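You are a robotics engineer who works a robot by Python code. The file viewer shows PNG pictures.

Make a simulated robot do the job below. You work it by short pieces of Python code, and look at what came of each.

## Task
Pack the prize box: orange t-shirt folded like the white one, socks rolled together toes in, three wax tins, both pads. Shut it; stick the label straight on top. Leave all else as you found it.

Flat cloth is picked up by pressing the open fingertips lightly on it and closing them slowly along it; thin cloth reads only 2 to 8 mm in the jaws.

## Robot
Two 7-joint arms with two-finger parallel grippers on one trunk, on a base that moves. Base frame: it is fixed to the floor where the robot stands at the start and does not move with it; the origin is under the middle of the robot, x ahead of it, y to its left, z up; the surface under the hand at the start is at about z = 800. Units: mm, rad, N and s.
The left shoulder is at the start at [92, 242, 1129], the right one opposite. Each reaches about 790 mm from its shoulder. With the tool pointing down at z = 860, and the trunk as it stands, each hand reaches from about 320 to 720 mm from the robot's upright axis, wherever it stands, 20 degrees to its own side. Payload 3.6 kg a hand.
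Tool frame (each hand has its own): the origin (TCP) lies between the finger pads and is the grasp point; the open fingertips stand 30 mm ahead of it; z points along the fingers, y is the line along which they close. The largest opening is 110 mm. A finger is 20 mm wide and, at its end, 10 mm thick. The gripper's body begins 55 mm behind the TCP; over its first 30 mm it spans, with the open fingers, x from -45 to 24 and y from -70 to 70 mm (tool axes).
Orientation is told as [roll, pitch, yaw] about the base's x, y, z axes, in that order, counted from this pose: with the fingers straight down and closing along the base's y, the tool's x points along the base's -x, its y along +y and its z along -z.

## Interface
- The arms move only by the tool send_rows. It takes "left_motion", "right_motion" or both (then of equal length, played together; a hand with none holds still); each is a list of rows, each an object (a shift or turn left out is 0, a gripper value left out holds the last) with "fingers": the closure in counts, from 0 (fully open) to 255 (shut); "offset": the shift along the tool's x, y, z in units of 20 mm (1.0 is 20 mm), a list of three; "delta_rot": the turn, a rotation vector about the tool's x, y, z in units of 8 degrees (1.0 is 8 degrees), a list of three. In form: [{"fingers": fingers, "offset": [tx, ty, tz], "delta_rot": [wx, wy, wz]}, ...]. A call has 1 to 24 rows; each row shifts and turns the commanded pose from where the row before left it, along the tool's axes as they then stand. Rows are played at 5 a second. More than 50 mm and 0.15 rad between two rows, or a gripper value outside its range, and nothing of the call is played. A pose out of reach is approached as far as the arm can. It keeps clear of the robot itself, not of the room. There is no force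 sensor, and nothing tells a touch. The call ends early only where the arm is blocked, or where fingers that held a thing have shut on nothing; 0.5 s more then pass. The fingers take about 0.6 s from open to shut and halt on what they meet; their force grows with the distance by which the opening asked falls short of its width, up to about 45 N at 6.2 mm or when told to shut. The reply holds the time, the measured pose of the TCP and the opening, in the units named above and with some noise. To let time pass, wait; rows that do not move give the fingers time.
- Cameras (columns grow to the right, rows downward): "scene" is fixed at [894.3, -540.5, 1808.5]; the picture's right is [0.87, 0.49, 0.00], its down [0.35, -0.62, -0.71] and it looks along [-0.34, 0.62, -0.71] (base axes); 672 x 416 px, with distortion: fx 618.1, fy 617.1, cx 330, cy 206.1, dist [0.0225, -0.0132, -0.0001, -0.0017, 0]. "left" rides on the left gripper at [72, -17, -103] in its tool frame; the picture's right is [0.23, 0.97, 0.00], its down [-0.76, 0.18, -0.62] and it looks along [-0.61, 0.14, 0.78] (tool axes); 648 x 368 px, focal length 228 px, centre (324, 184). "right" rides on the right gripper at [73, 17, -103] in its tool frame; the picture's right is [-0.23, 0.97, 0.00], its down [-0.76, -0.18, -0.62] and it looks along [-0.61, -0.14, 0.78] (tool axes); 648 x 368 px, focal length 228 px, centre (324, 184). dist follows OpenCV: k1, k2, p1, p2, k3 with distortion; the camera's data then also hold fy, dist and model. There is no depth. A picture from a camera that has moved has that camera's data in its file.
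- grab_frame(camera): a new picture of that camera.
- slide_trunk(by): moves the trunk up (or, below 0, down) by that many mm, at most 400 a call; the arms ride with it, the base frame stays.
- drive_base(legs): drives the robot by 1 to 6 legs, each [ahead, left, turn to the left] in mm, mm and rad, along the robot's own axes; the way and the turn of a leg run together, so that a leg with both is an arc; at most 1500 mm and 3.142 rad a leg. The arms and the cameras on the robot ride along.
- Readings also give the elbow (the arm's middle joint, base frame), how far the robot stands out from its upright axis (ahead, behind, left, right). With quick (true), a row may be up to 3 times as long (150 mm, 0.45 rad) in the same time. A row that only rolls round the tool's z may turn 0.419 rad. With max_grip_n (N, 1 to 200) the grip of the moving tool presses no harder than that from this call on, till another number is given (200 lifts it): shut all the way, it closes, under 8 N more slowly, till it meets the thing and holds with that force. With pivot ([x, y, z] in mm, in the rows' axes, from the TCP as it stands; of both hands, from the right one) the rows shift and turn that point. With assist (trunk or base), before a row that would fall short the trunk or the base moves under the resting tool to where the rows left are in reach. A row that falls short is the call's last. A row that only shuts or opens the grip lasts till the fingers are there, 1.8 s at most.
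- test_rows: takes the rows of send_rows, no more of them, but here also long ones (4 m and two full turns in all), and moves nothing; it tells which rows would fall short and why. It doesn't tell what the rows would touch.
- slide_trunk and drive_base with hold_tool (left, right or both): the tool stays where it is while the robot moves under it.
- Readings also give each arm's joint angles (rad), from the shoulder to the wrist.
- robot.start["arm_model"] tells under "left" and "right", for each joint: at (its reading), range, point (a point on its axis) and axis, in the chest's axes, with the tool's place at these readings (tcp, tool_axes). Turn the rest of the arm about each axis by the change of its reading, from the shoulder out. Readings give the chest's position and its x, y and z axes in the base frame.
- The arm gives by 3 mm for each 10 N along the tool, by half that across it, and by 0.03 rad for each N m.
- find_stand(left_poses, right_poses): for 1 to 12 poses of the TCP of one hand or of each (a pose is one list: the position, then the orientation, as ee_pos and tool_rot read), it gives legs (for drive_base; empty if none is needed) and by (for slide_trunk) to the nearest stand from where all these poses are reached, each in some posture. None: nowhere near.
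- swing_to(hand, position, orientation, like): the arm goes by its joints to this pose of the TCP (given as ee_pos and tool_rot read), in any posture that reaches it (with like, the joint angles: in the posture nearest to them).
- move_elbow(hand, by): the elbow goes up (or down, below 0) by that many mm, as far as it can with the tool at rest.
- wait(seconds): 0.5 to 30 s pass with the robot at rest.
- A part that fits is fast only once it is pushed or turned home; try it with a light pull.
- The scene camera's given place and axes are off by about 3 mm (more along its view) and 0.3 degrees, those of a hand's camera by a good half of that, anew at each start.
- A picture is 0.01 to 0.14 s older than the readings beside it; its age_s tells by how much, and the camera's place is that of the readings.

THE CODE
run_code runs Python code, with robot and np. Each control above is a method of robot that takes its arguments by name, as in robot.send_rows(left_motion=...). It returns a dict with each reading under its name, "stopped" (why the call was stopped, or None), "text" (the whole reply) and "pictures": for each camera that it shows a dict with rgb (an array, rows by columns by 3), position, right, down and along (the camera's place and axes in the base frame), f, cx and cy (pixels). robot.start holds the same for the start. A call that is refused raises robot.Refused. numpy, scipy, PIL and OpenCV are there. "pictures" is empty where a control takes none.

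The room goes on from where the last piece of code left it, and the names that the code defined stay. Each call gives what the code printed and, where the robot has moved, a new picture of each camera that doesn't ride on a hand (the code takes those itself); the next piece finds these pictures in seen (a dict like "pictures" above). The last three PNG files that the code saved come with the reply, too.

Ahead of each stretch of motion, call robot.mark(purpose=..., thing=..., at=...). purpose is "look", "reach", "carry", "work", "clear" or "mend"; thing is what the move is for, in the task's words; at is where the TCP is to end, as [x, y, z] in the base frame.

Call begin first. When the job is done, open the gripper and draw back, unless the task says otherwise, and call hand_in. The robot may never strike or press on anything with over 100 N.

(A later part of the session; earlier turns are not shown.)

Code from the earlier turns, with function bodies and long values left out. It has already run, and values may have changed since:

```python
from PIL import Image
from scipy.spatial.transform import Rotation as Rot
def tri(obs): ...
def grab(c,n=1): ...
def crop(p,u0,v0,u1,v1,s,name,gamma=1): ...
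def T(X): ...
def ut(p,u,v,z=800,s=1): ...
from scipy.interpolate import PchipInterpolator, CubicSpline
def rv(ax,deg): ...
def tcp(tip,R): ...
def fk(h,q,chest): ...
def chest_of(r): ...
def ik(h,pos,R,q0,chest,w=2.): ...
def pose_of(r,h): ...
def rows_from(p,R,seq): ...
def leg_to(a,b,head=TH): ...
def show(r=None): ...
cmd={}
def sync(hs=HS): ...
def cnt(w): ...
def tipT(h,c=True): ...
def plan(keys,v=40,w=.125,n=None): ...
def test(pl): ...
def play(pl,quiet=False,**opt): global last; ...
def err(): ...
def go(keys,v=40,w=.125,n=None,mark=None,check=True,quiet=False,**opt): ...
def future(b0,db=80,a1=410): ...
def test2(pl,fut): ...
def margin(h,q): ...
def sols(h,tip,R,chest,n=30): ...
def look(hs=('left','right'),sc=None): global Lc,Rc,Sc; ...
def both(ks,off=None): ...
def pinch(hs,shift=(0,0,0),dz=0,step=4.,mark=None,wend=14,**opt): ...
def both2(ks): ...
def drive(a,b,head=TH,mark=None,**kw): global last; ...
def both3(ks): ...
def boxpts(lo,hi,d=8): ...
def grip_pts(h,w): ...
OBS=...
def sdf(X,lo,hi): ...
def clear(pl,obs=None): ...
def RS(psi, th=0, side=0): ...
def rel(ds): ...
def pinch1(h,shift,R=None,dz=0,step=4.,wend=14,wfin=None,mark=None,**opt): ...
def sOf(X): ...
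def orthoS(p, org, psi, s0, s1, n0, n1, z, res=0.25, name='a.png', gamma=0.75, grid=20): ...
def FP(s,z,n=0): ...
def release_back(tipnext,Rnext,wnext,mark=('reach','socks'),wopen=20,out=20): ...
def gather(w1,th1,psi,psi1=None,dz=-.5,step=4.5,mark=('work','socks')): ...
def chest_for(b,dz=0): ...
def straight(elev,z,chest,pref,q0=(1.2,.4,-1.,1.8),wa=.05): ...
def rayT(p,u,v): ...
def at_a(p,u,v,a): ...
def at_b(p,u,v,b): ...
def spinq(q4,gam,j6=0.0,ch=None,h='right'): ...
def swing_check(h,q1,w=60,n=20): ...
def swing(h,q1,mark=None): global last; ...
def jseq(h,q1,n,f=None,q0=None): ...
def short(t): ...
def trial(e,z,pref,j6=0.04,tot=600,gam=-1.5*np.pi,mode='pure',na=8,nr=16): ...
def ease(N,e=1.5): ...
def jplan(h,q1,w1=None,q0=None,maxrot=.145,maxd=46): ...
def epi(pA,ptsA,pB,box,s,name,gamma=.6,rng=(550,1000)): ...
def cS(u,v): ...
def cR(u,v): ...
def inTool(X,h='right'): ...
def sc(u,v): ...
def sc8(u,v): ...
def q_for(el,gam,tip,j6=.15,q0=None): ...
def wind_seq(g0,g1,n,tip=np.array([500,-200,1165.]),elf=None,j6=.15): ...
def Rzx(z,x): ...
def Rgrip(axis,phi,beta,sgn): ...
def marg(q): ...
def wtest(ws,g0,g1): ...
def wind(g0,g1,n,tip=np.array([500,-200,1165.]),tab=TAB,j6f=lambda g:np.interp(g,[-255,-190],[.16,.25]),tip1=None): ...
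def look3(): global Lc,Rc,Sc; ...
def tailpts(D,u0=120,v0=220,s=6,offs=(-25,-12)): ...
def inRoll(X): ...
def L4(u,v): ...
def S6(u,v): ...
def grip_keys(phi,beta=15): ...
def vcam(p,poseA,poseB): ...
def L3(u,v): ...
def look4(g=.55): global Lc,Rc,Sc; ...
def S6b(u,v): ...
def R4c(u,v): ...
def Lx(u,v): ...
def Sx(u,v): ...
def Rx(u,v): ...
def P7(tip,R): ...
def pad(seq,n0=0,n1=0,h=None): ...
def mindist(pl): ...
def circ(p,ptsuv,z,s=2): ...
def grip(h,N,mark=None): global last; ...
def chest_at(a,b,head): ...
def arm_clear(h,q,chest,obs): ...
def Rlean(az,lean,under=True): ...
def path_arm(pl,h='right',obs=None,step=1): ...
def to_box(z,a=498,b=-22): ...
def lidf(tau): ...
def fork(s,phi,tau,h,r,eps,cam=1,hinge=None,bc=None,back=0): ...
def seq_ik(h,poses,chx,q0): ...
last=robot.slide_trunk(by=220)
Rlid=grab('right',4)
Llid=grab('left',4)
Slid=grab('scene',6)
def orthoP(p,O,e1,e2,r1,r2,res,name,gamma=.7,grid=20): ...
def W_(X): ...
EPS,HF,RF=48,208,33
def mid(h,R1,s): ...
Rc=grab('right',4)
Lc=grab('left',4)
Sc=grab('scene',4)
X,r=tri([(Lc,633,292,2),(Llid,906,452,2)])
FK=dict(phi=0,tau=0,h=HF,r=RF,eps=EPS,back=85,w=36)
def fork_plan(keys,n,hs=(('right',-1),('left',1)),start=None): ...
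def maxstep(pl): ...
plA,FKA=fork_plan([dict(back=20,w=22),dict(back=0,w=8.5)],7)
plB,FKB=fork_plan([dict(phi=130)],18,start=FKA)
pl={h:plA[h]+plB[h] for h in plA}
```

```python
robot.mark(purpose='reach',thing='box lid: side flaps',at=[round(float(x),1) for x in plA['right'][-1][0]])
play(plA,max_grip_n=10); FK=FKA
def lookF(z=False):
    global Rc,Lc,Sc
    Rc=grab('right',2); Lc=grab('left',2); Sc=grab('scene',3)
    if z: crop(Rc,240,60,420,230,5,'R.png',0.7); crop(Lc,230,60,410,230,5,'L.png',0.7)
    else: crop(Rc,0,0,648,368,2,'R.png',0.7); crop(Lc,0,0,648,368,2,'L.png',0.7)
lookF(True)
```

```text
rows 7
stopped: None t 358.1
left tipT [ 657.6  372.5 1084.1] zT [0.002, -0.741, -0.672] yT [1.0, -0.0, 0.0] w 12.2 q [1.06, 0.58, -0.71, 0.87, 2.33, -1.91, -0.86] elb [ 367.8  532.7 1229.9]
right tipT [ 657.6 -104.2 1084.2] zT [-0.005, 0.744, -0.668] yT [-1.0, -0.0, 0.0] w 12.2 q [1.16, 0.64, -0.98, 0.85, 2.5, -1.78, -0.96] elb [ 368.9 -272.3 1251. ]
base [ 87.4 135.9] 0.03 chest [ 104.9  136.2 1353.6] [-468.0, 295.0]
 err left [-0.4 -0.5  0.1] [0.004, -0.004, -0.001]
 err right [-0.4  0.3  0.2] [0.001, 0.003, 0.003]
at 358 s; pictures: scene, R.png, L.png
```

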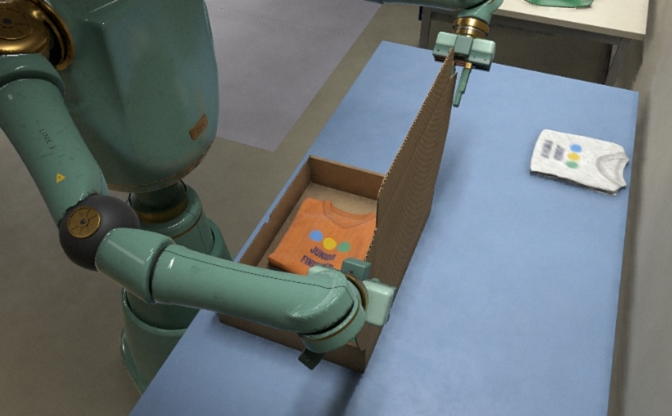

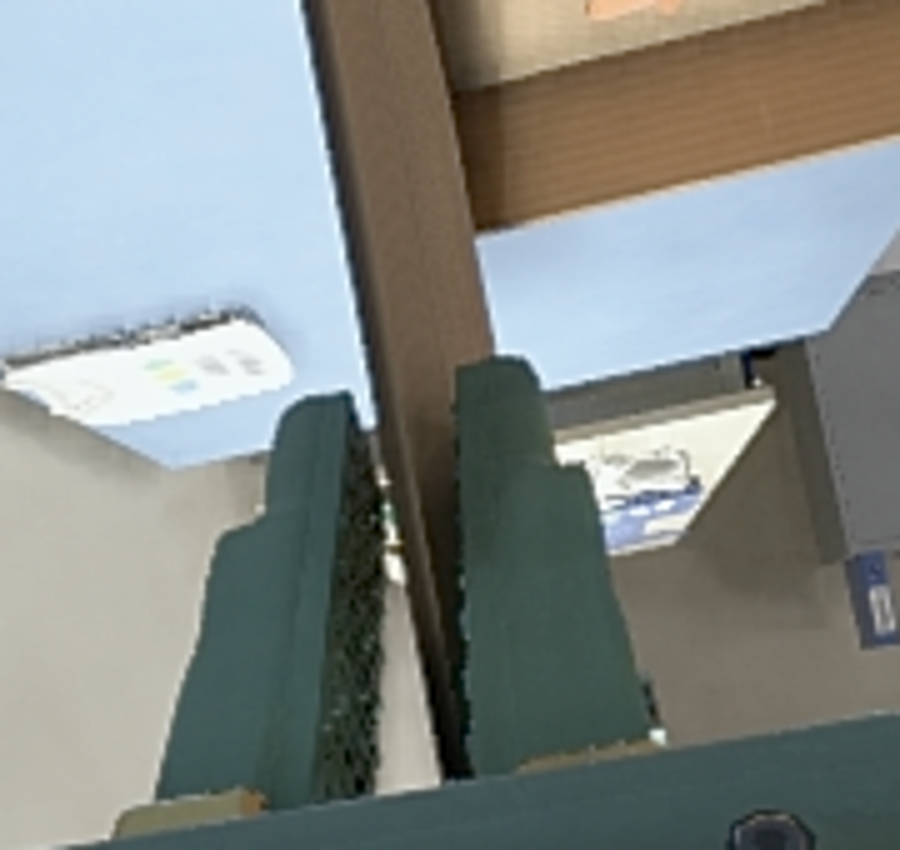

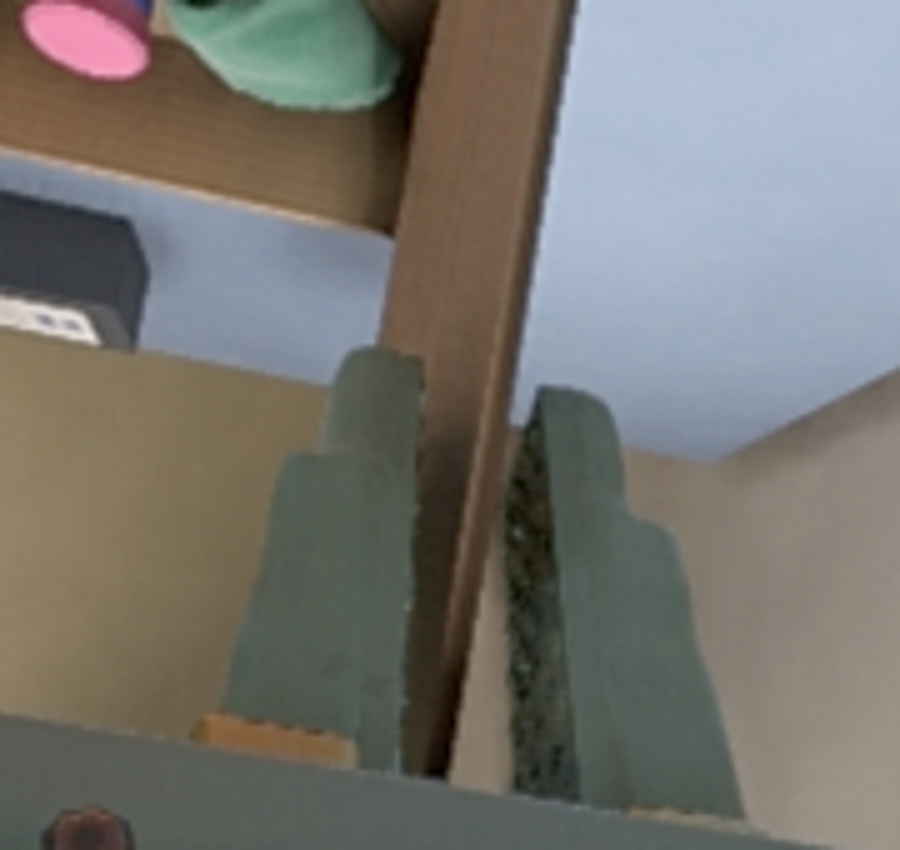

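```python
plB,FKB=fork_plan([dict(phi=62)],9); print(maxstep(plB))
robot.mark(purpose='work',thing='box lid: fold side flaps in',at=[round(float(x),1) for x in tcp(*fork(-1,130,0,HF,RF,EPS))])
play(plB); FK=FKB; lookF()
```

```text
[(8, np.float64(0.144)), (8, np.float64(0.144))]
rows 9
stopped: None t 360.4
left tipT [ 627.1  355.6 1085.2] zT [0.657, -0.354, -0.665] yT [0.47, 0.88, -0.0] w 8.8 q [0.6, 0.88, -0.67, 1.96, 1.12, -1.14, 0.61] elb [ 255.8  607.5 1185. ]
right tipT [ 626.5  -86.4 1085.2] zT [0.658, 0.36, -0.661] yT [-0.47, 0.88, 0.01] w 8.5 q [0.85, 1.03, -1.03, 1.96, 1.08, -0.92, 0.72] elb [ 266.7 -359.5 1238. ]
base [ 87.4 135.9] 0.03 chest [ 105.   136.1 1353.6] [-468.0, 295.0]
 err left [-1.7  0.1  1.2] [-0.005, -0.003, -0.003]
 err right [-2.3  0.6  1.2] [0.011, -0.006, 0.006]
at 360 s; pictures: scene, R.png, L.png
```

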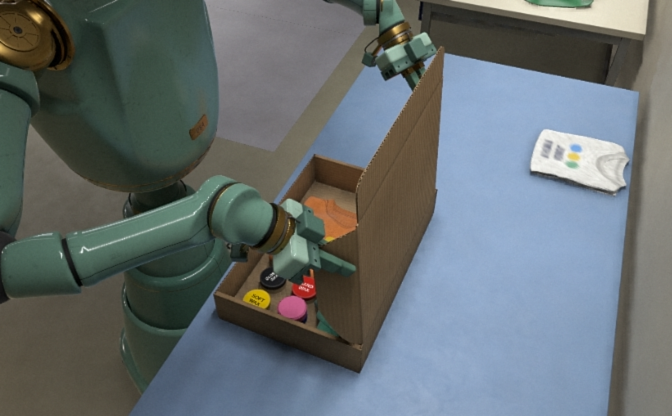

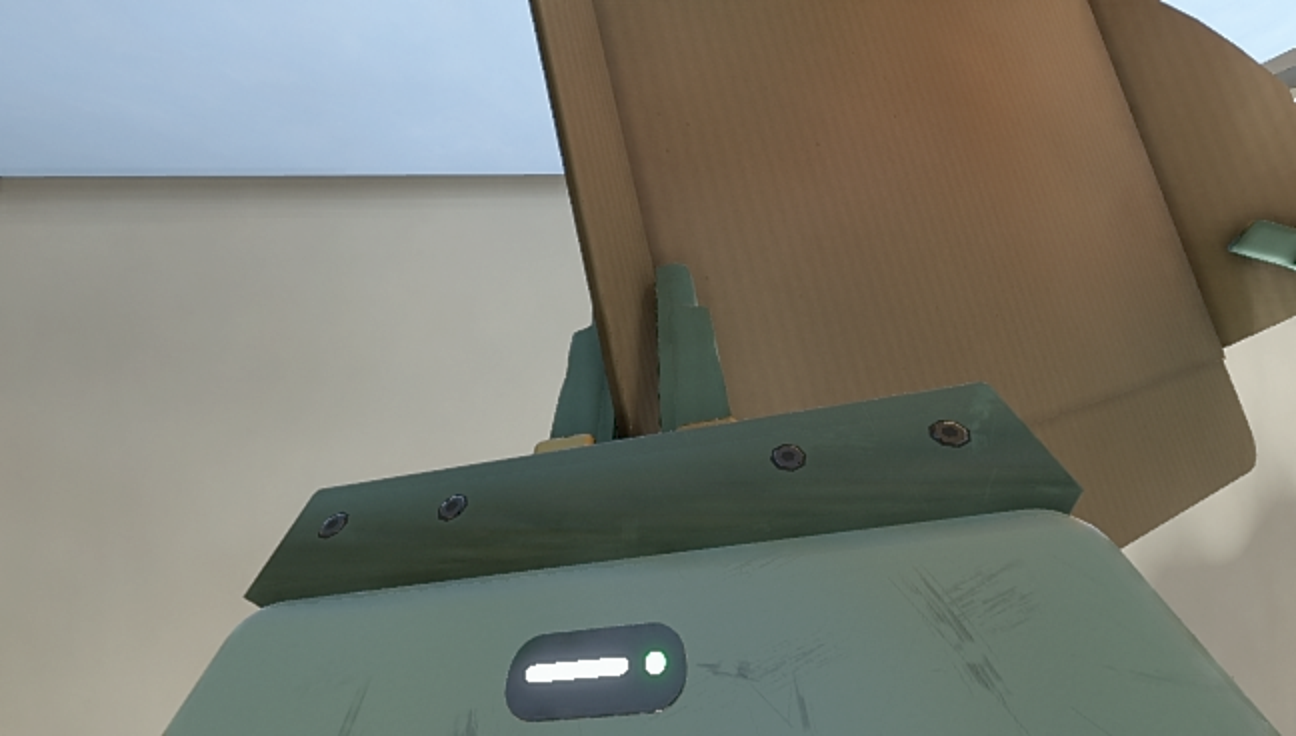

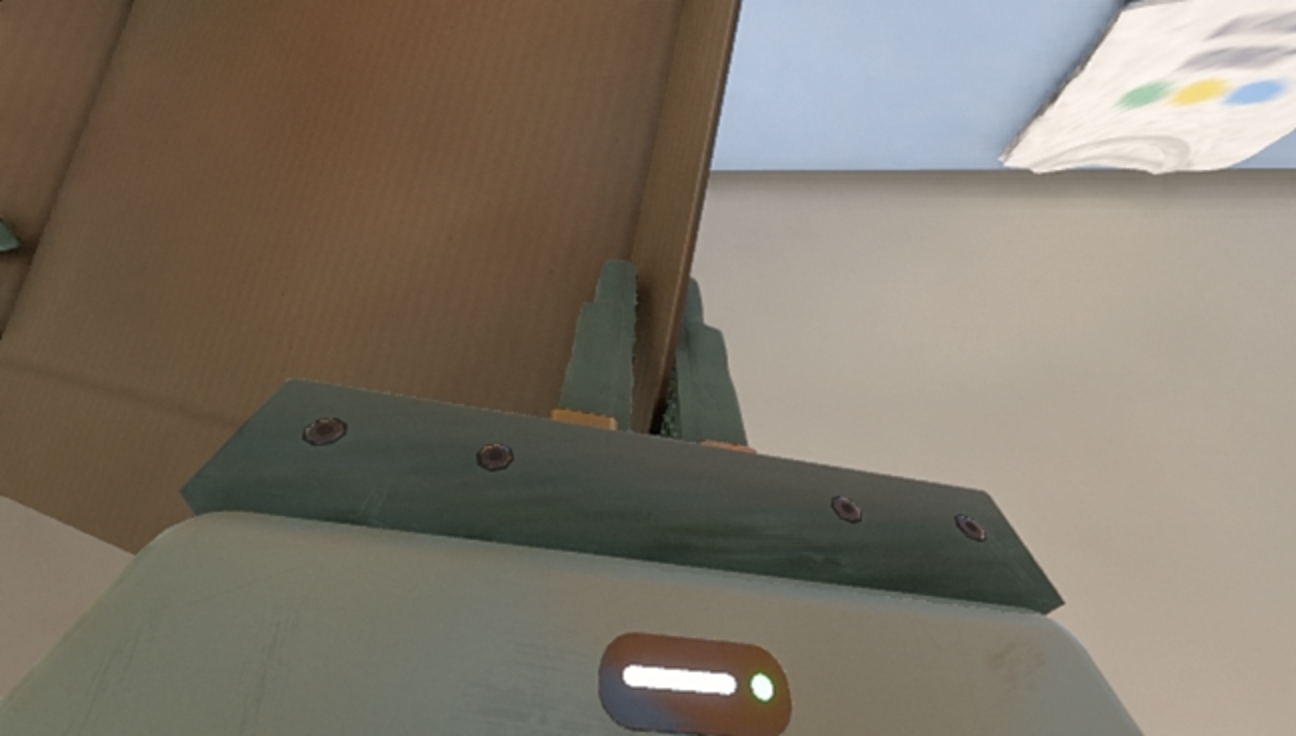

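```python
def stack2(pa,pb,box,s,name,gamma=.7):
    u0,v0,u1,v1=box; ims=[]
    for p in (pa,pb):
        a=(255*(p['rgb'][v0:v1,u0:u1]/255.)**gamma).astype(np.uint8); ims.append(np.array(Image.fromarray(a).resize(((u1-u0)*s,(v1-v0)*s),Image.BICUBIC)))
    Image.fromarray(np.hstack(ims)).save(name)
stack2(Slid,Sc,(205,270,385,385),4,'c.png'); stack2(Slid,Sc,(295,130,455,240),4,'d.png')
for nm,uv in (('R crease lo',(597,5)),('R crease mid',(655,260))): print(nm,at_b(Rc,uv[0]/2,uv[1]/2,-70).round(1))
for nm,uv in (('L crease lo',(683,5)),('L crease mid',(634,255))): print(nm,at_b(Lc,uv[0]/2,uv[1]/2,340).round(1))
for nm,uv in (('Lcrease from R lo',(1089,3)),('top',(1223,350))): print(nm,at_b(Rc,uv[0]/2,uv[1]/2,340).round(1))
for nm,uv in (('Rcrease from L lo',(133,3)),('top',(2,335))): print(nm,at_b(Lc,uv[0]/2,uv[1]/2,-70).round(1))
```

```text
R crease lo [663.4 -70.  946.7]
R crease mid [ 652.1  -70.  1065.6]
L crease lo [649.4 340.  959.8]
L crease mid [ 645.5  340.  1065.9]
Lcrease from R lo [673.3 340.  879. ]
top [ 652.2  340.  1157.5]
Rcrease from L lo [640.5 -70.  907.8]
top [ 624.3  -70.  1148.9]
at 360 s; pictures: c.png, d.png
```

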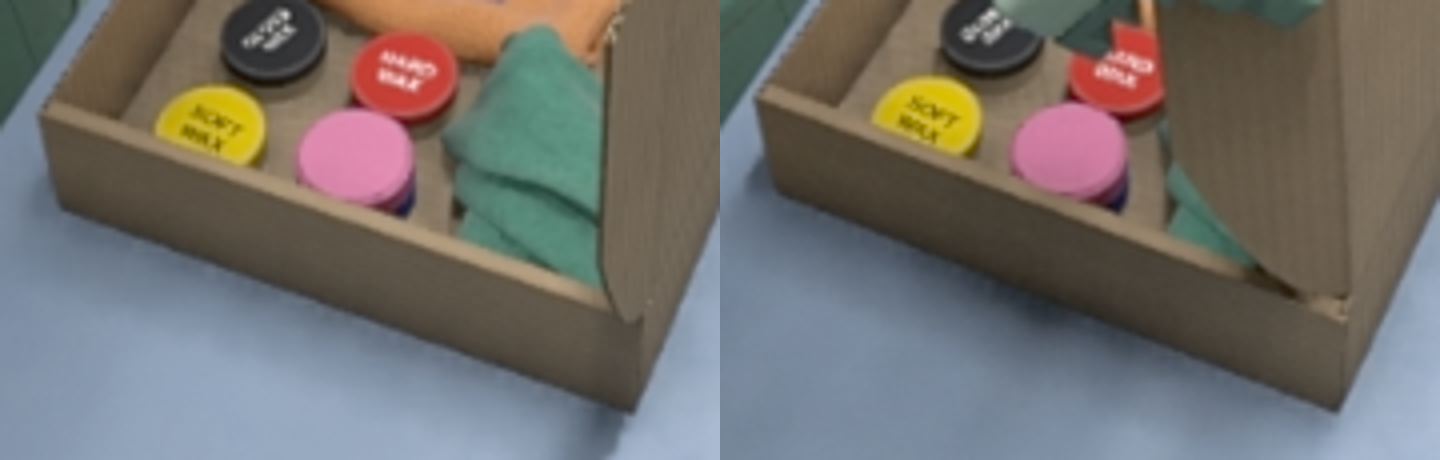

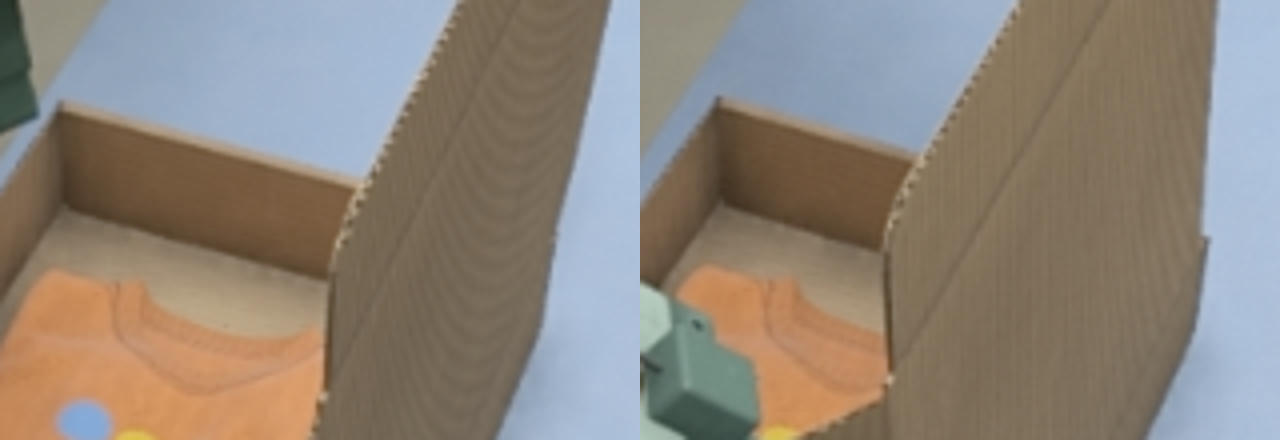

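```python
A={'FRtop':((42,112),(756-720,97),873),'FRbot':((62,207),(778-720,188),800),'BRbot':((633,412),(1338-720,410),800)}
for k,(p0,p1,z) in A.items(): print(k,ut(Slid,205+p0[0]/4-.4,270+p0[1]/4-.4,z).round(1),ut(Sc,205+p1[0]/4-.4,270+p1[1]/4-.4,z).round(1))
B={'FLtop':((60,101),(719-640,97),873),'BLtop':((556,234),(1209-640,238),873),'BLbot':((541,325),(1194-640,330),800)}
for k,(p0,p1,z) in B.items(): print(k,ut(Slid,295+p0[0]/4-.4,130+p0[1]/4-.4,z).round(1),ut(Sc,295+p1[0]/4-.4,130+p1[1]/4-.4,z).round(1))
crop(Sc,280,20,460,300,4,'c.png',.7)
```

```text
FRtop [363.1 -85.3 873. ] [356.1 -78.9 873. ]
FRbot [364.6 -87.7 800. ] [357.3 -78.7 800. ]
BRbot [658.9 -86.9 800. ] [652.3 -88.5 800. ]
FLtop [361.4 356.1 873. ] [370.2 363.6 873. ]
BLtop [659.  356.4 873. ] [666.4 356.  873. ]
BLbot [658.7 357.8 800. ] [666.6 356.7 800. ]
at 360 s; pictures: c.png
```

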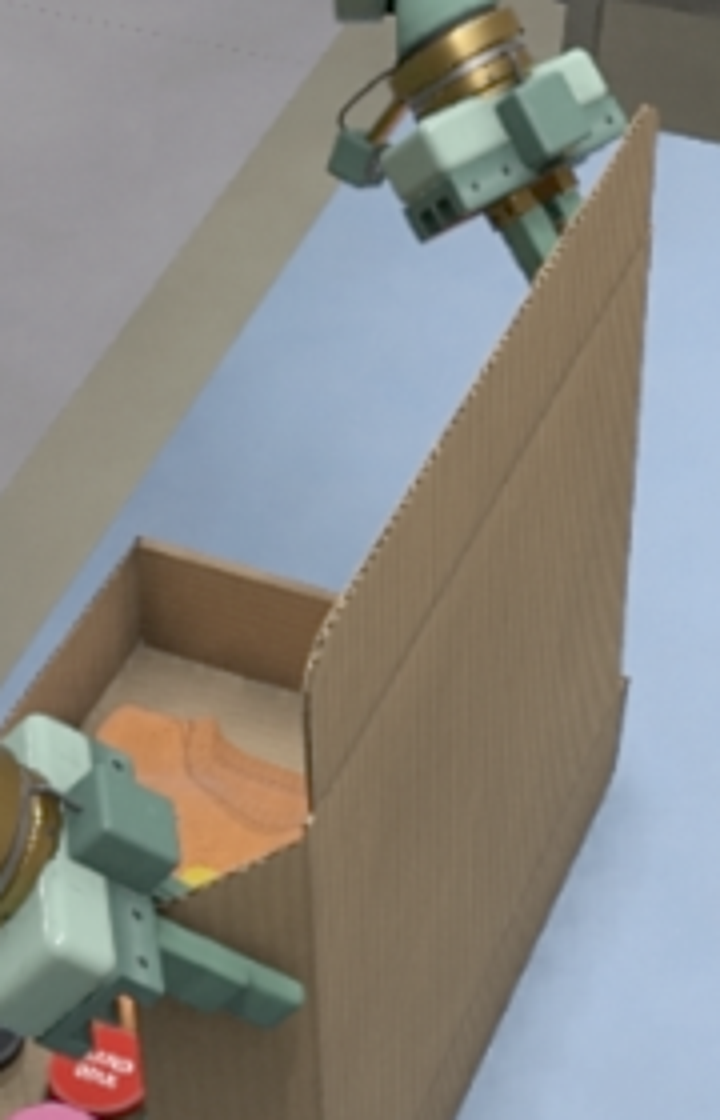

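```python
BOX=dict(c=np.array([657.,134.5,876.]),psi=-1.8)
def bx(v): return BOX['c']+rv([0,0,1],BOX['psi'])@np.array(v,float)
def bxd(v): return rv([0,0,1],BOX['psi'])@np.array(v,float)
def inbox(X): return rv([0,0,1],-BOX['psi'])@(np.array(X,float)-BOX['c'])
HALF=205.3   # flap mid-plane from the box's middle
def fork2(s,phi,tau,hP,L,eps,off=0,lead=0):
    up_,n=lidf(tau); out=np.array([0,s,0.])
    def fd(a): a=np.radians(a); return np.cos(a)*out+np.sin(a)*n, -np.sin(a)*out+np.cos(a)*n
    f,inw=fd(phi); P=HALF*out+hP*up_+67*f+off*inw
    f2,_=fd(phi+lead); e=np.radians(eps); z=-(np.cos(e)*up_+np.sin(e)*f2); x=np.cos(e)*f2-np.sin(e)*up_
    return bx(P+L*z),Rzx(bxd(z),bxd(x))
FP={}
for h,s in (('right',-1),('left',1)):
    p,R_=pose_of(last,h); tp=inbox(T(p+30*R_[:,2])); z=rv([0,0,1],-BOX['psi'])@T(R_[:,2]); up_,n=lidf(4); out=np.array([0,s,0.])
    for L in np.arange(20,90,.5):
        P=tp-L*z-HALF*out
        if np.hypot(P@n,P@out)>=67: break
    FP[h]=dict(phi=np.degrees(np.arctan2(P@n,P@out)),hP=P@up_,L=L,eps=np.degrees(np.arccos(-z@up_)),fork=np.degrees(np.arctan2(-z@n,-z@out)))
    print(h,{k:round(float(v),1) for k,v in FP[h].items()})
def fk_plan(K,n):
    """K: {hand:[(phi,tau,hP,L,eps,off,lead,w),...]} from the first (present) entry"""
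    out={}
    for h,ks in K.items():
        s=-1 if h=='right' else 1; Y=np.array(ks,float); Y0=np.array(next(iter(K.values())),float)
        d=np.array([max(abs(b[0]-a[0])/8,abs(b[1]-a[1])/5,abs(b[3]-a[3])/15,abs(b[4]-a[4])/8,.5) for a,b in zip(Y0[:-1],Y0[1:])]); tk=np.r_[0,np.cumsum(d)]/d.sum()
        Z=PchipInterpolator(tk,Y)(ease(n)) if len(ks)>2 else Y[0]+np.outer(ease(n),Y[1]-Y[0])
        t0,R0_=fork2(s,*Y[0][:7]); dP=cmd[h][0]-tcp(t0,R0_); dR=Rot.from_matrix(R0_.T@cmd[h][1]).as_rotvec(); out[h]=[]
        for i,z in enumerate(Z):
            k=max(0,1-(i+1)/min(n,4)); tp,R_=fork2(s,*z[:7]); out[h].append((tcp(tp,R_)+k*dP,R_@Rot.from_rotvec(k*dR).as_matrix(),cnt(z[7])))
    return out
K0={h:(v['phi'],4,v['hP'],v['L'],v['eps'],0,v['fork']-v['phi'],8.5) for h,v in FP.items()}
K1={h:(92,6,v['hP'],v['L'],v['eps'],2.7,3,8.5) for h,v in FP.items()}
K2={h:(92,35,v['hP'],v['L'],34,2.7,3,8.5) for h,v in FP.items()}
K3={h:(92,60,v['hP'],v['L'],17,2.7,3,8.5) for h,v in FP.items()}
pl=fk_plan({h:[K0[h],K1[h],K2[h],K3[h]] for h in K0},20); print(maxstep(pl),test(pl))
OBS2={k:v for k,v in OBS.items() if k in('front','back','rwall','lwall')}; OBS2['front']=([356,-85,800],[374,364,876]); clear(pl,OBS2)
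for h in pl: print(h,T(pl[h][-1][0]+30*pl[h][-1][1][:,2]).round(),T(pl[h][-1][1][:,2]).round(2))
```

```text
right {'phi': 49.7, 'hP': 260.3, 'L': 71.0, 'eps': 45.2, 'fork': 57.5}
left {'phi': 59.6, 'hP': 252.5, 'L': 58.0, 'eps': 44.7, 'fork': 61.8}
[(24, np.float64(0.136)), (24, np.float64(0.122))] every row is in reach
 clear right {}
 clear left {}
right [461. -62. 932.] [ 1.  -0.1 -0.2]
left [468. 342. 931.] [ 1.  -0.  -0.2]
at 360 s; pictures: scene
```

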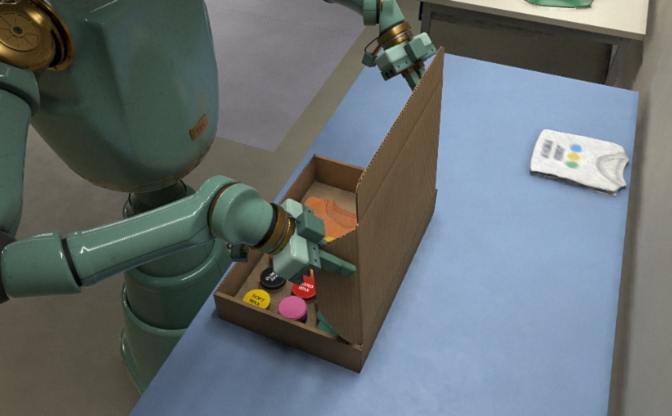

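```python
K15={h:(92,14,v['hP'],v['L'],42,2.7,3,8.5) for h,v in FP.items()}
pl=fk_plan({h:[K0[h],K1[h],K15[h]] for h in K0},9); print(maxstep(pl))
robot.mark(purpose='work',thing='box lid: fold side flaps in',at=[round(float(x),1) for x in pl['right'][-1][0]])
play(pl); lookF()
```

```text
[(21, np.float64(0.156)), (21, np.float64(0.139))]
Traceback (most recent call last):
  File "code175", line 4, in <module>
    play(pl); lookF()
    ~~~~^^^^
  File "code11", line 58, in play
    last=robot.send_rows(**kw,**opt)
Refused: row 2 steps farther than a row can; nothing moved
at 360 s; pictures: scene
```

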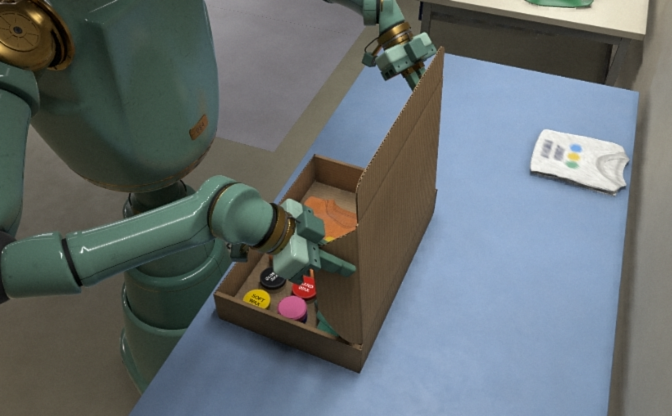

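```python
pl=fk_plan({h:[K0[h],K1[h],K15[h]] for h in K0},11); print(maxstep(pl))
play(pl); lookF()
```

```text
[(18, np.float64(0.124)), (18, np.float64(0.111))]
rows 11
stopped: None t 363.0
left tipT [ 583.8  340.9 1074.8] zT [0.833, 0.028, -0.553] yT [-0.05, 1.0, -0.03] w 8.8 q [0.37, 0.66, -0.7, 2.22, 0.43, -1.61, 1.46] elb [ 228.3  553.6 1115.9]
right tipT [ 579.4  -67.4 1075.1] zT [0.826, -0.078, -0.559] yT [0.11, 0.99, 0.03] w 8.5 q [0.63, 0.78, -1.04, 2.22, 0.51, -1.73, 1.82] elb [ 269.8 -307.6 1164.1]
base [ 87.4 135.9] 0.03 chest [ 104.4  136.  1354.5] [-468.0, 295.0]
 err left [-1.6  0.4  2.5] [-0.006, -0.008, -0.001]
 err right [-2.1  0.2  2.5] [0.007, -0.002, 0.003]
at 363 s; pictures: scene, R.png, L.png
```

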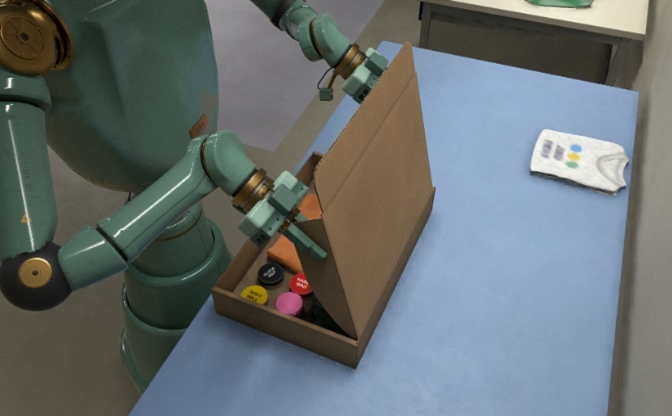

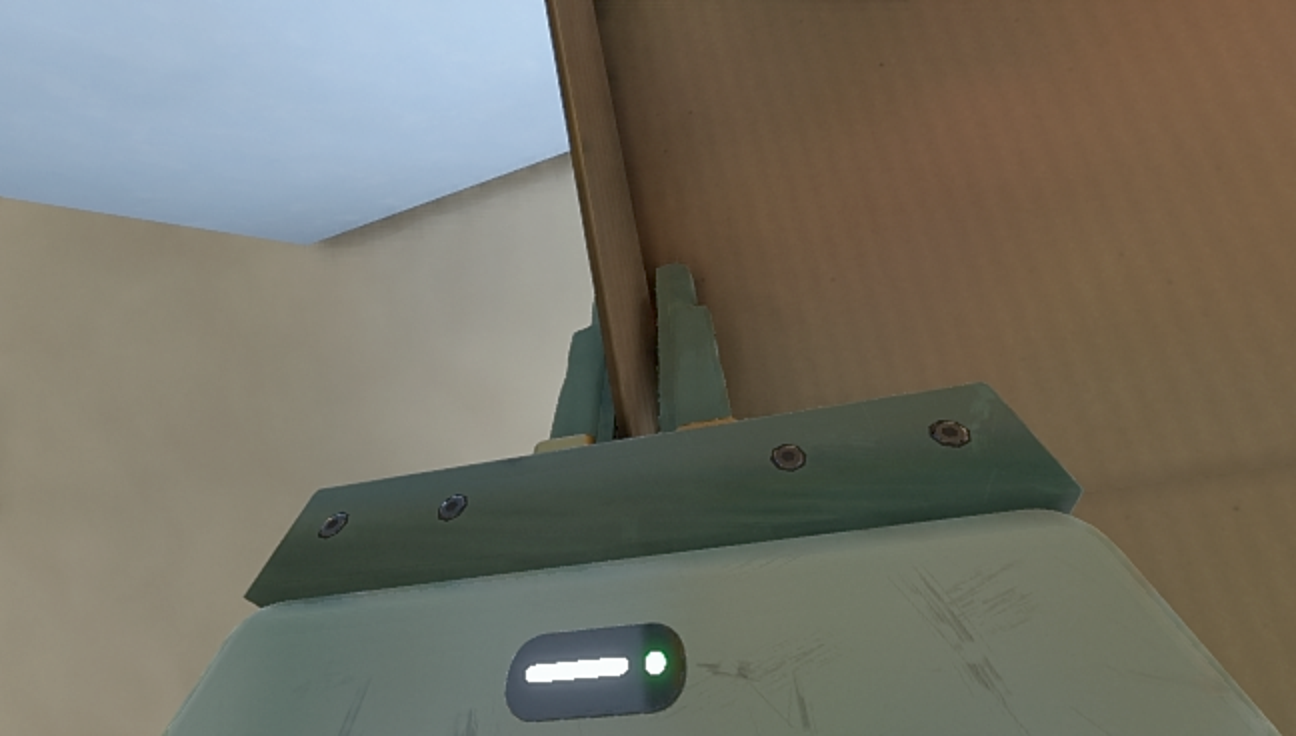

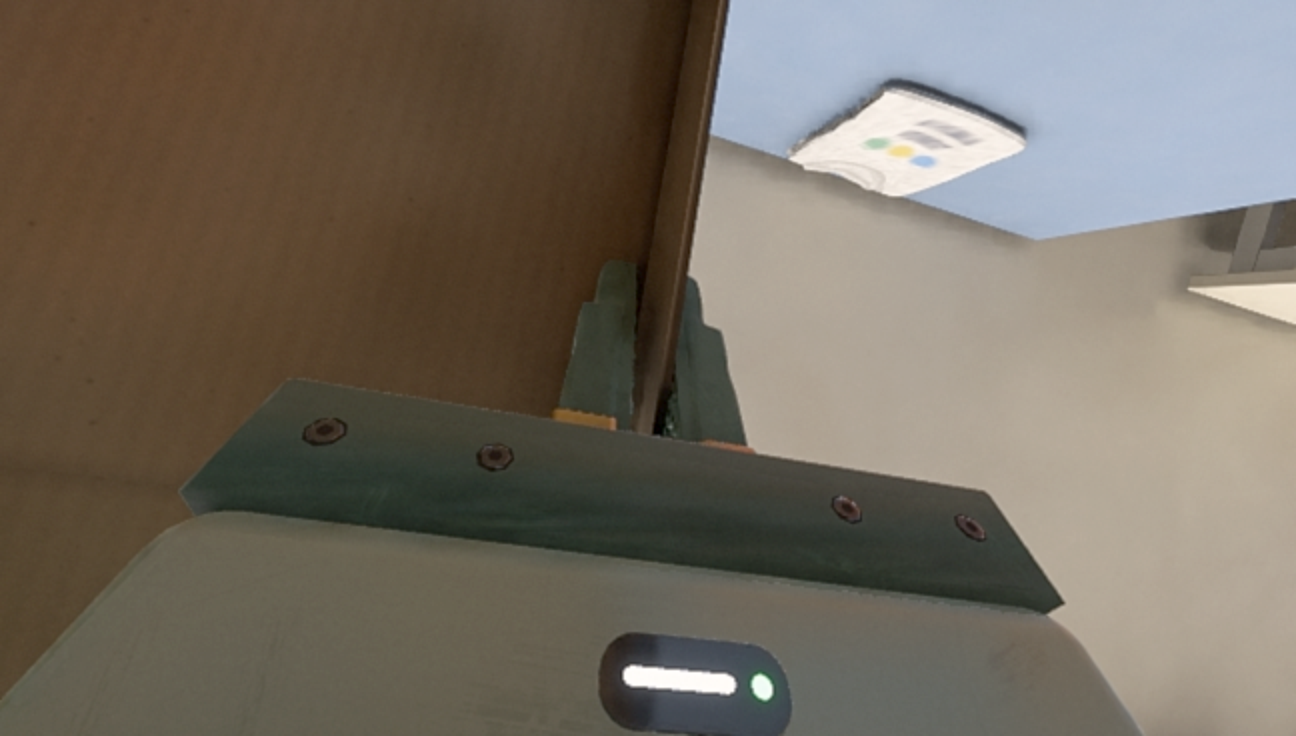

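```python
import inspect
Rc,Lc,Sc = lookF(876) if False else (None,None,None)
print(BOX); print(K15); print(K2); print(K3)
```

```text
{'c': array([657. , 134.5, 876. ]), 'psi': -1.8}
{'right': (92, 14, np.float64(260.3343247134923), np.float64(71.0), 42, 2.7, 3, 8.5), 'left': (92, 14, np.float64(252.49416772494834), np.float64(58.0), 42, 2.7, 3, 8.5)}
{'right': (92, 35, np.float64(260.3343247134923), np.float64(71.0), 34, 2.7, 3, 8.5), 'left': (92, 35, np.float64(252.49416772494834), np.float64(58.0), 34, 2.7, 3, 8.5)}
{'right': (92, 60, np.float64(260.3343247134923), np.float64(71.0), 17, 2.7, 3, 8.5), 'left': (92, 60, np.float64(252.49416772494834), np.float64(58.0), 17, 2.7, 3, 8.5)}
at 363 s; pictures: none, as the robot has not moved
```

```python
lookF()
crop(Sc,100,0,560,416,2,'S.png',0.8)
show()
```

```text
stopped: None t 363.0
left tipT [ 583.8  340.9 1074.8] zT [0.833, 0.028, -0.553] yT [-0.05, 1.0, -0.03] w 8.8 q [0.37, 0.66, -0.7, 2.22, 0.43, -1.61, 1.46] elb [ 228.3  553.6 1115.9]
right tipT [ 579.4  -67.4 1075.1] zT [0.826, -0.078, -0.559] yT [0.11, 0.99, 0.03] w 8.5 q [0.63, 0.78, -1.04, 2.22, 0.51, -1.73, 1.82] elb [ 269.8 -307.6 1164.1]
base [ 87.4 135.9] 0.03 chest [ 104.4  136.  1354.5] [-468.0, 295.0]
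at 363 s; pictures: R.png, L.png, S.png
```

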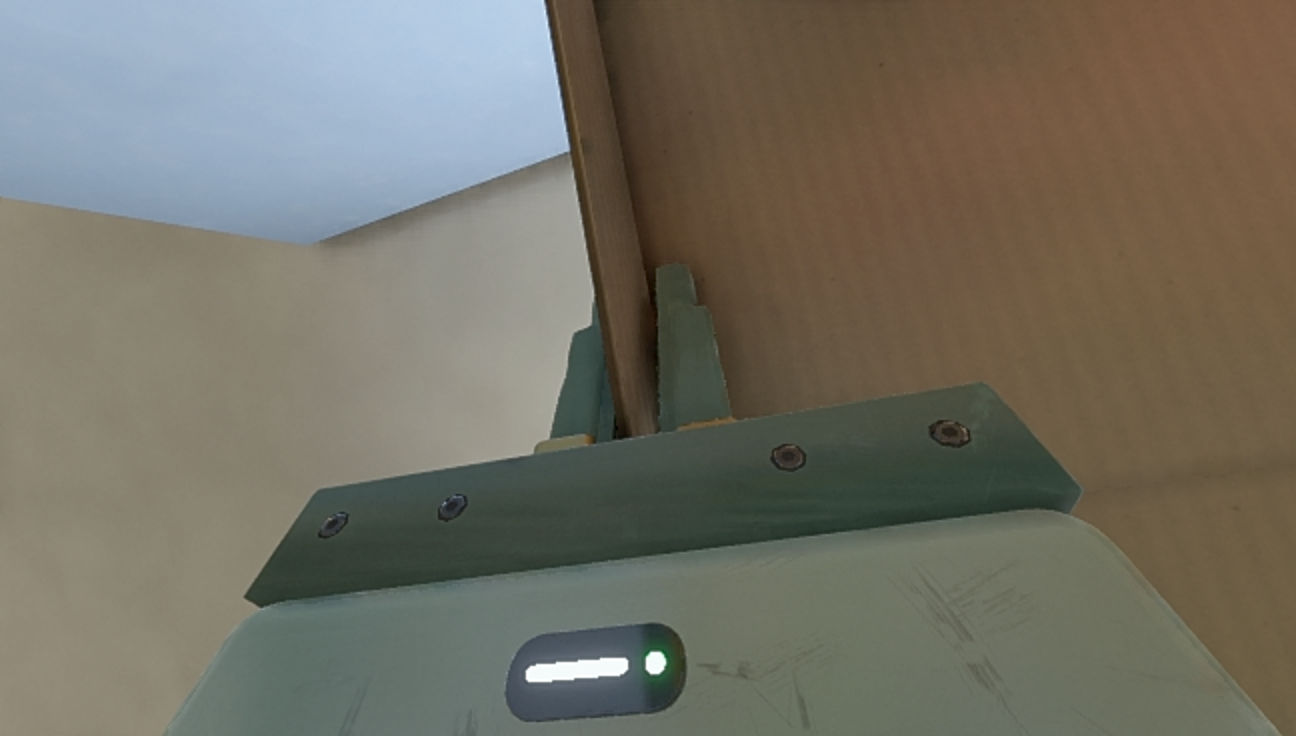

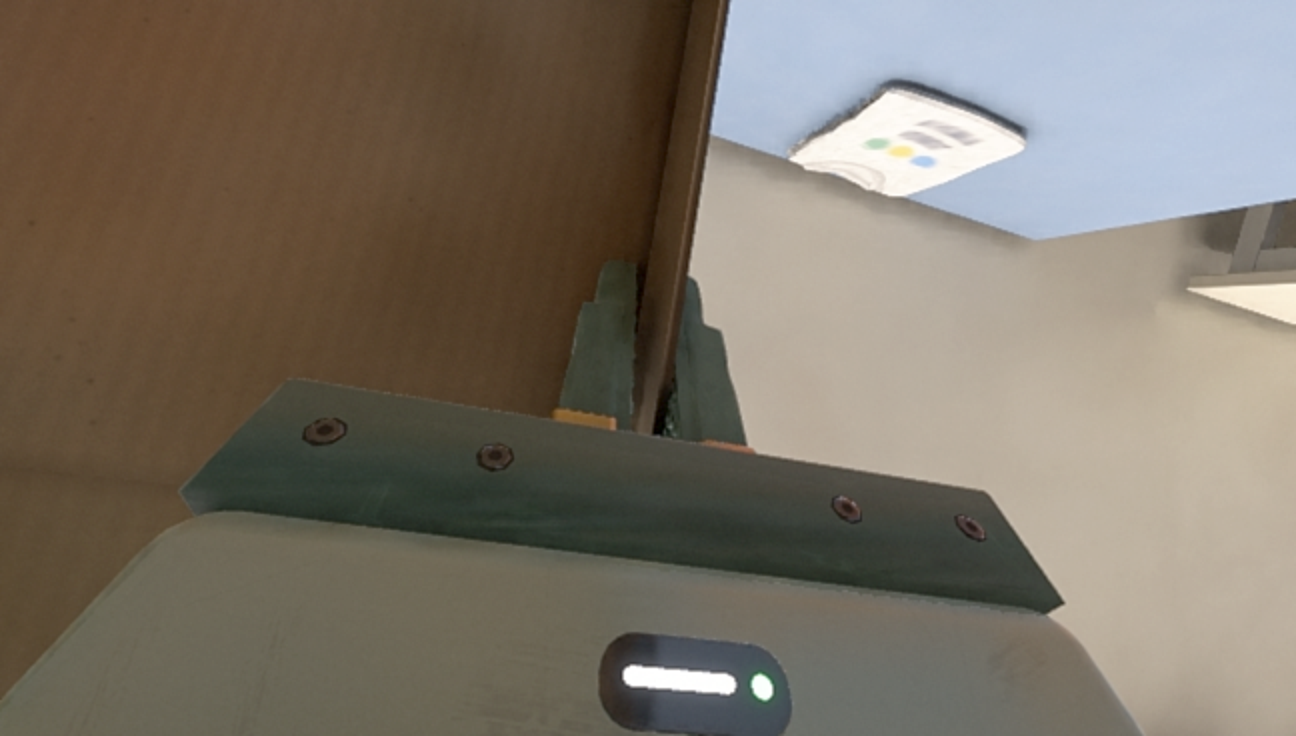

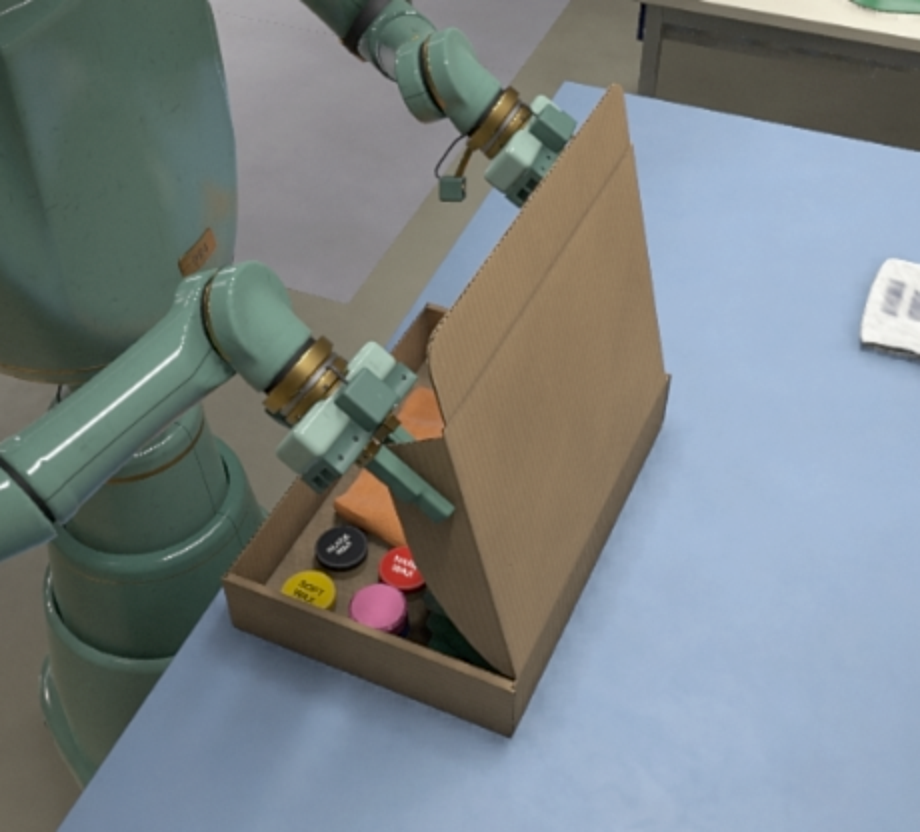

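```python
stack2(Slid,Sc,(200,270,260,330),10,'a.png')
stack2(Slid,Sc,(330,320,390,380),10,'b.png')
stack2(Slid,Sc,(405,165,465,225),10,'c.png')
```

```text
at 363 s; pictures: a.png, b.png, c.png
```

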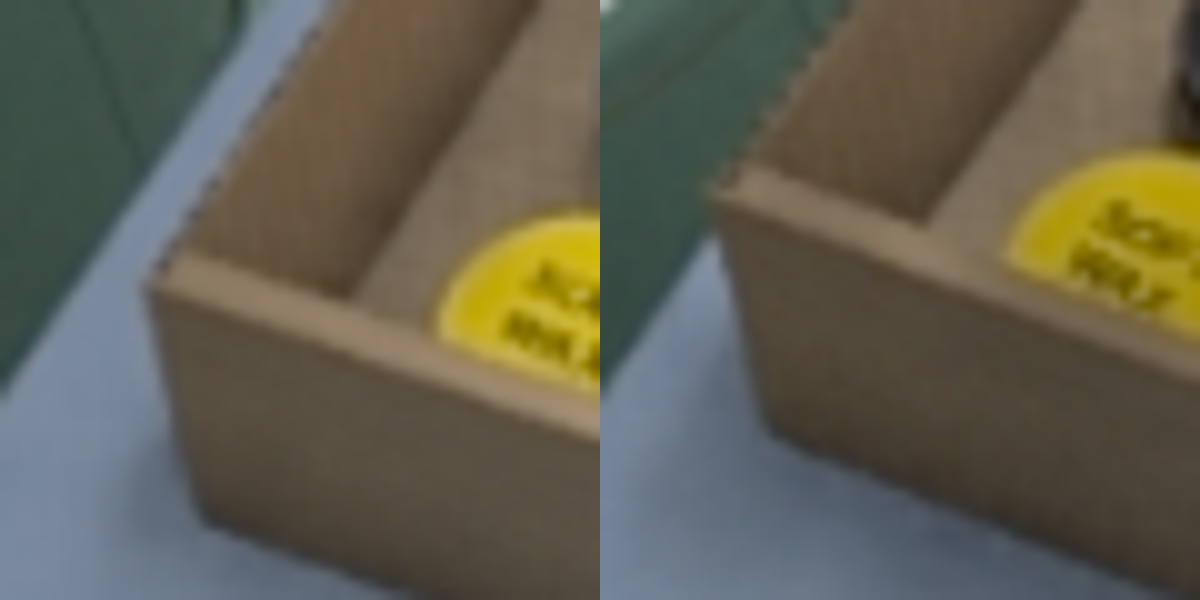

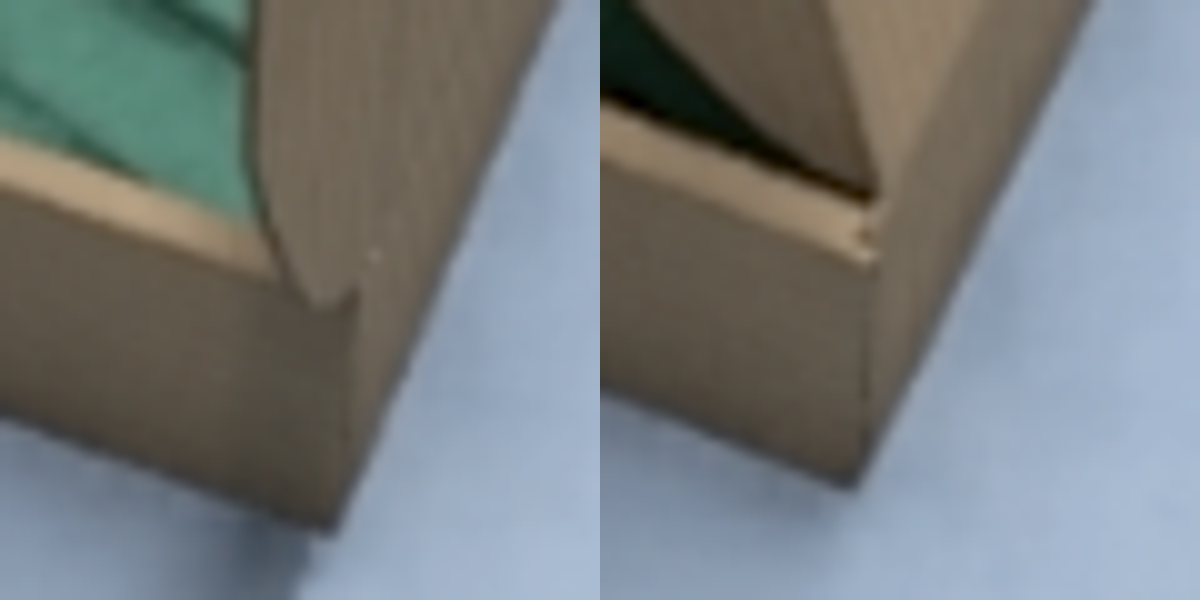

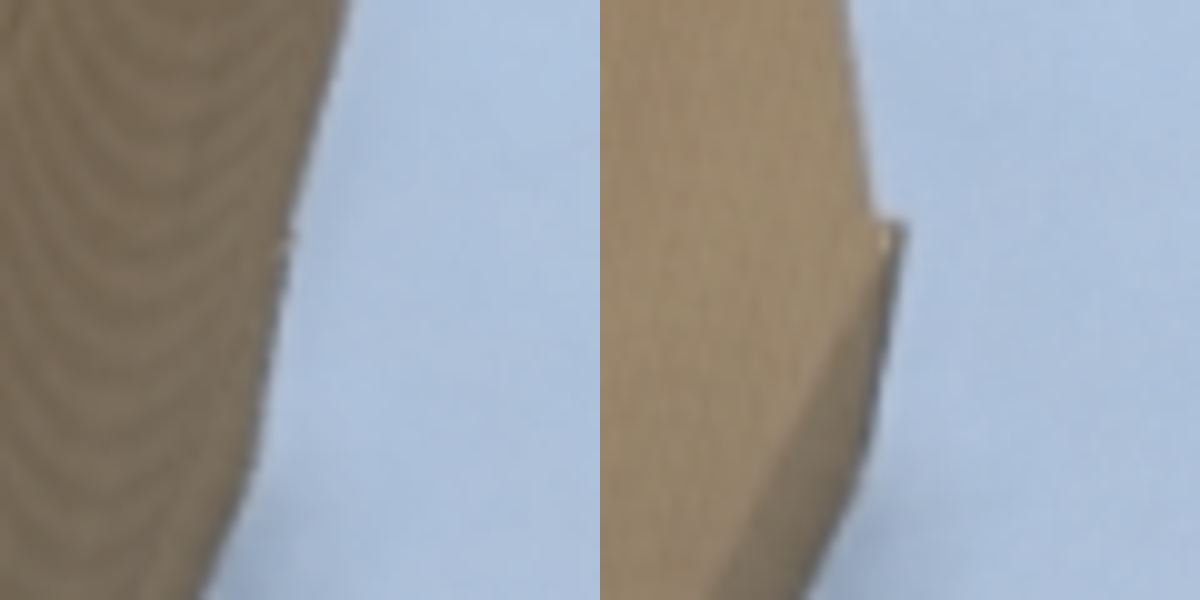

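```python
A=[ut(Slid,220.3-.5,322.2-.5,800),ut(Slid,363.5-.5,373.5-.5,800),ut(Slid,434.3-.5,188.3-.5,875)]
B=[ut(Sc,217.0-.5,313.3-.5,800),ut(Sc,355.6-.5,369-.5,800),ut(Sc,435.8-.5,187.2-.5,875)]
A=np.array(A);B=np.array(B);print(A.round(1));print(B.round(1))
a=A[:,:2]-A[:,:2].mean(0); b=B[:,:2]-B[:,:2].mean(0)
ang=np.arctan2((a[:,0]*b[:,1]-a[:,1]*b[:,0]).sum(),(a*b).sum()); print(np.degrees(ang))
R2=np.array([[np.cos(ang),-np.sin(ang)],[np.sin(ang),np.cos(ang)]]); t2=B[:,:2].mean(0)-R2@A[:,:2].mean(0)
print((A[:,:2]@R2.T+t2-B[:,:2]).round(1)); print('hinge mid',R2@np.array([657,135.5])+t2)
print(HALF)
crop(Sc,290,150,370,290,8,'a.png',.8); crop(Sc,370,30,450,130,8,'b.png',.8)
```

```text
[[364.4 -88.6 800. ]
 [659.4 -87.5 800. ]
 [659.5 355.3 875. ]]
[[348.1 -72.8 800. ]
 [643.  -84.4 800. ]
 [661.6 360.  875. ]]
-2.3591164817236376
[[ 0.1  0.3]
 [ 0.1  0.8]
 [-0.2 -1.1]]
hinge mid [649.8 139.3]
205.3
at 363 s; pictures: a.png, b.png
```

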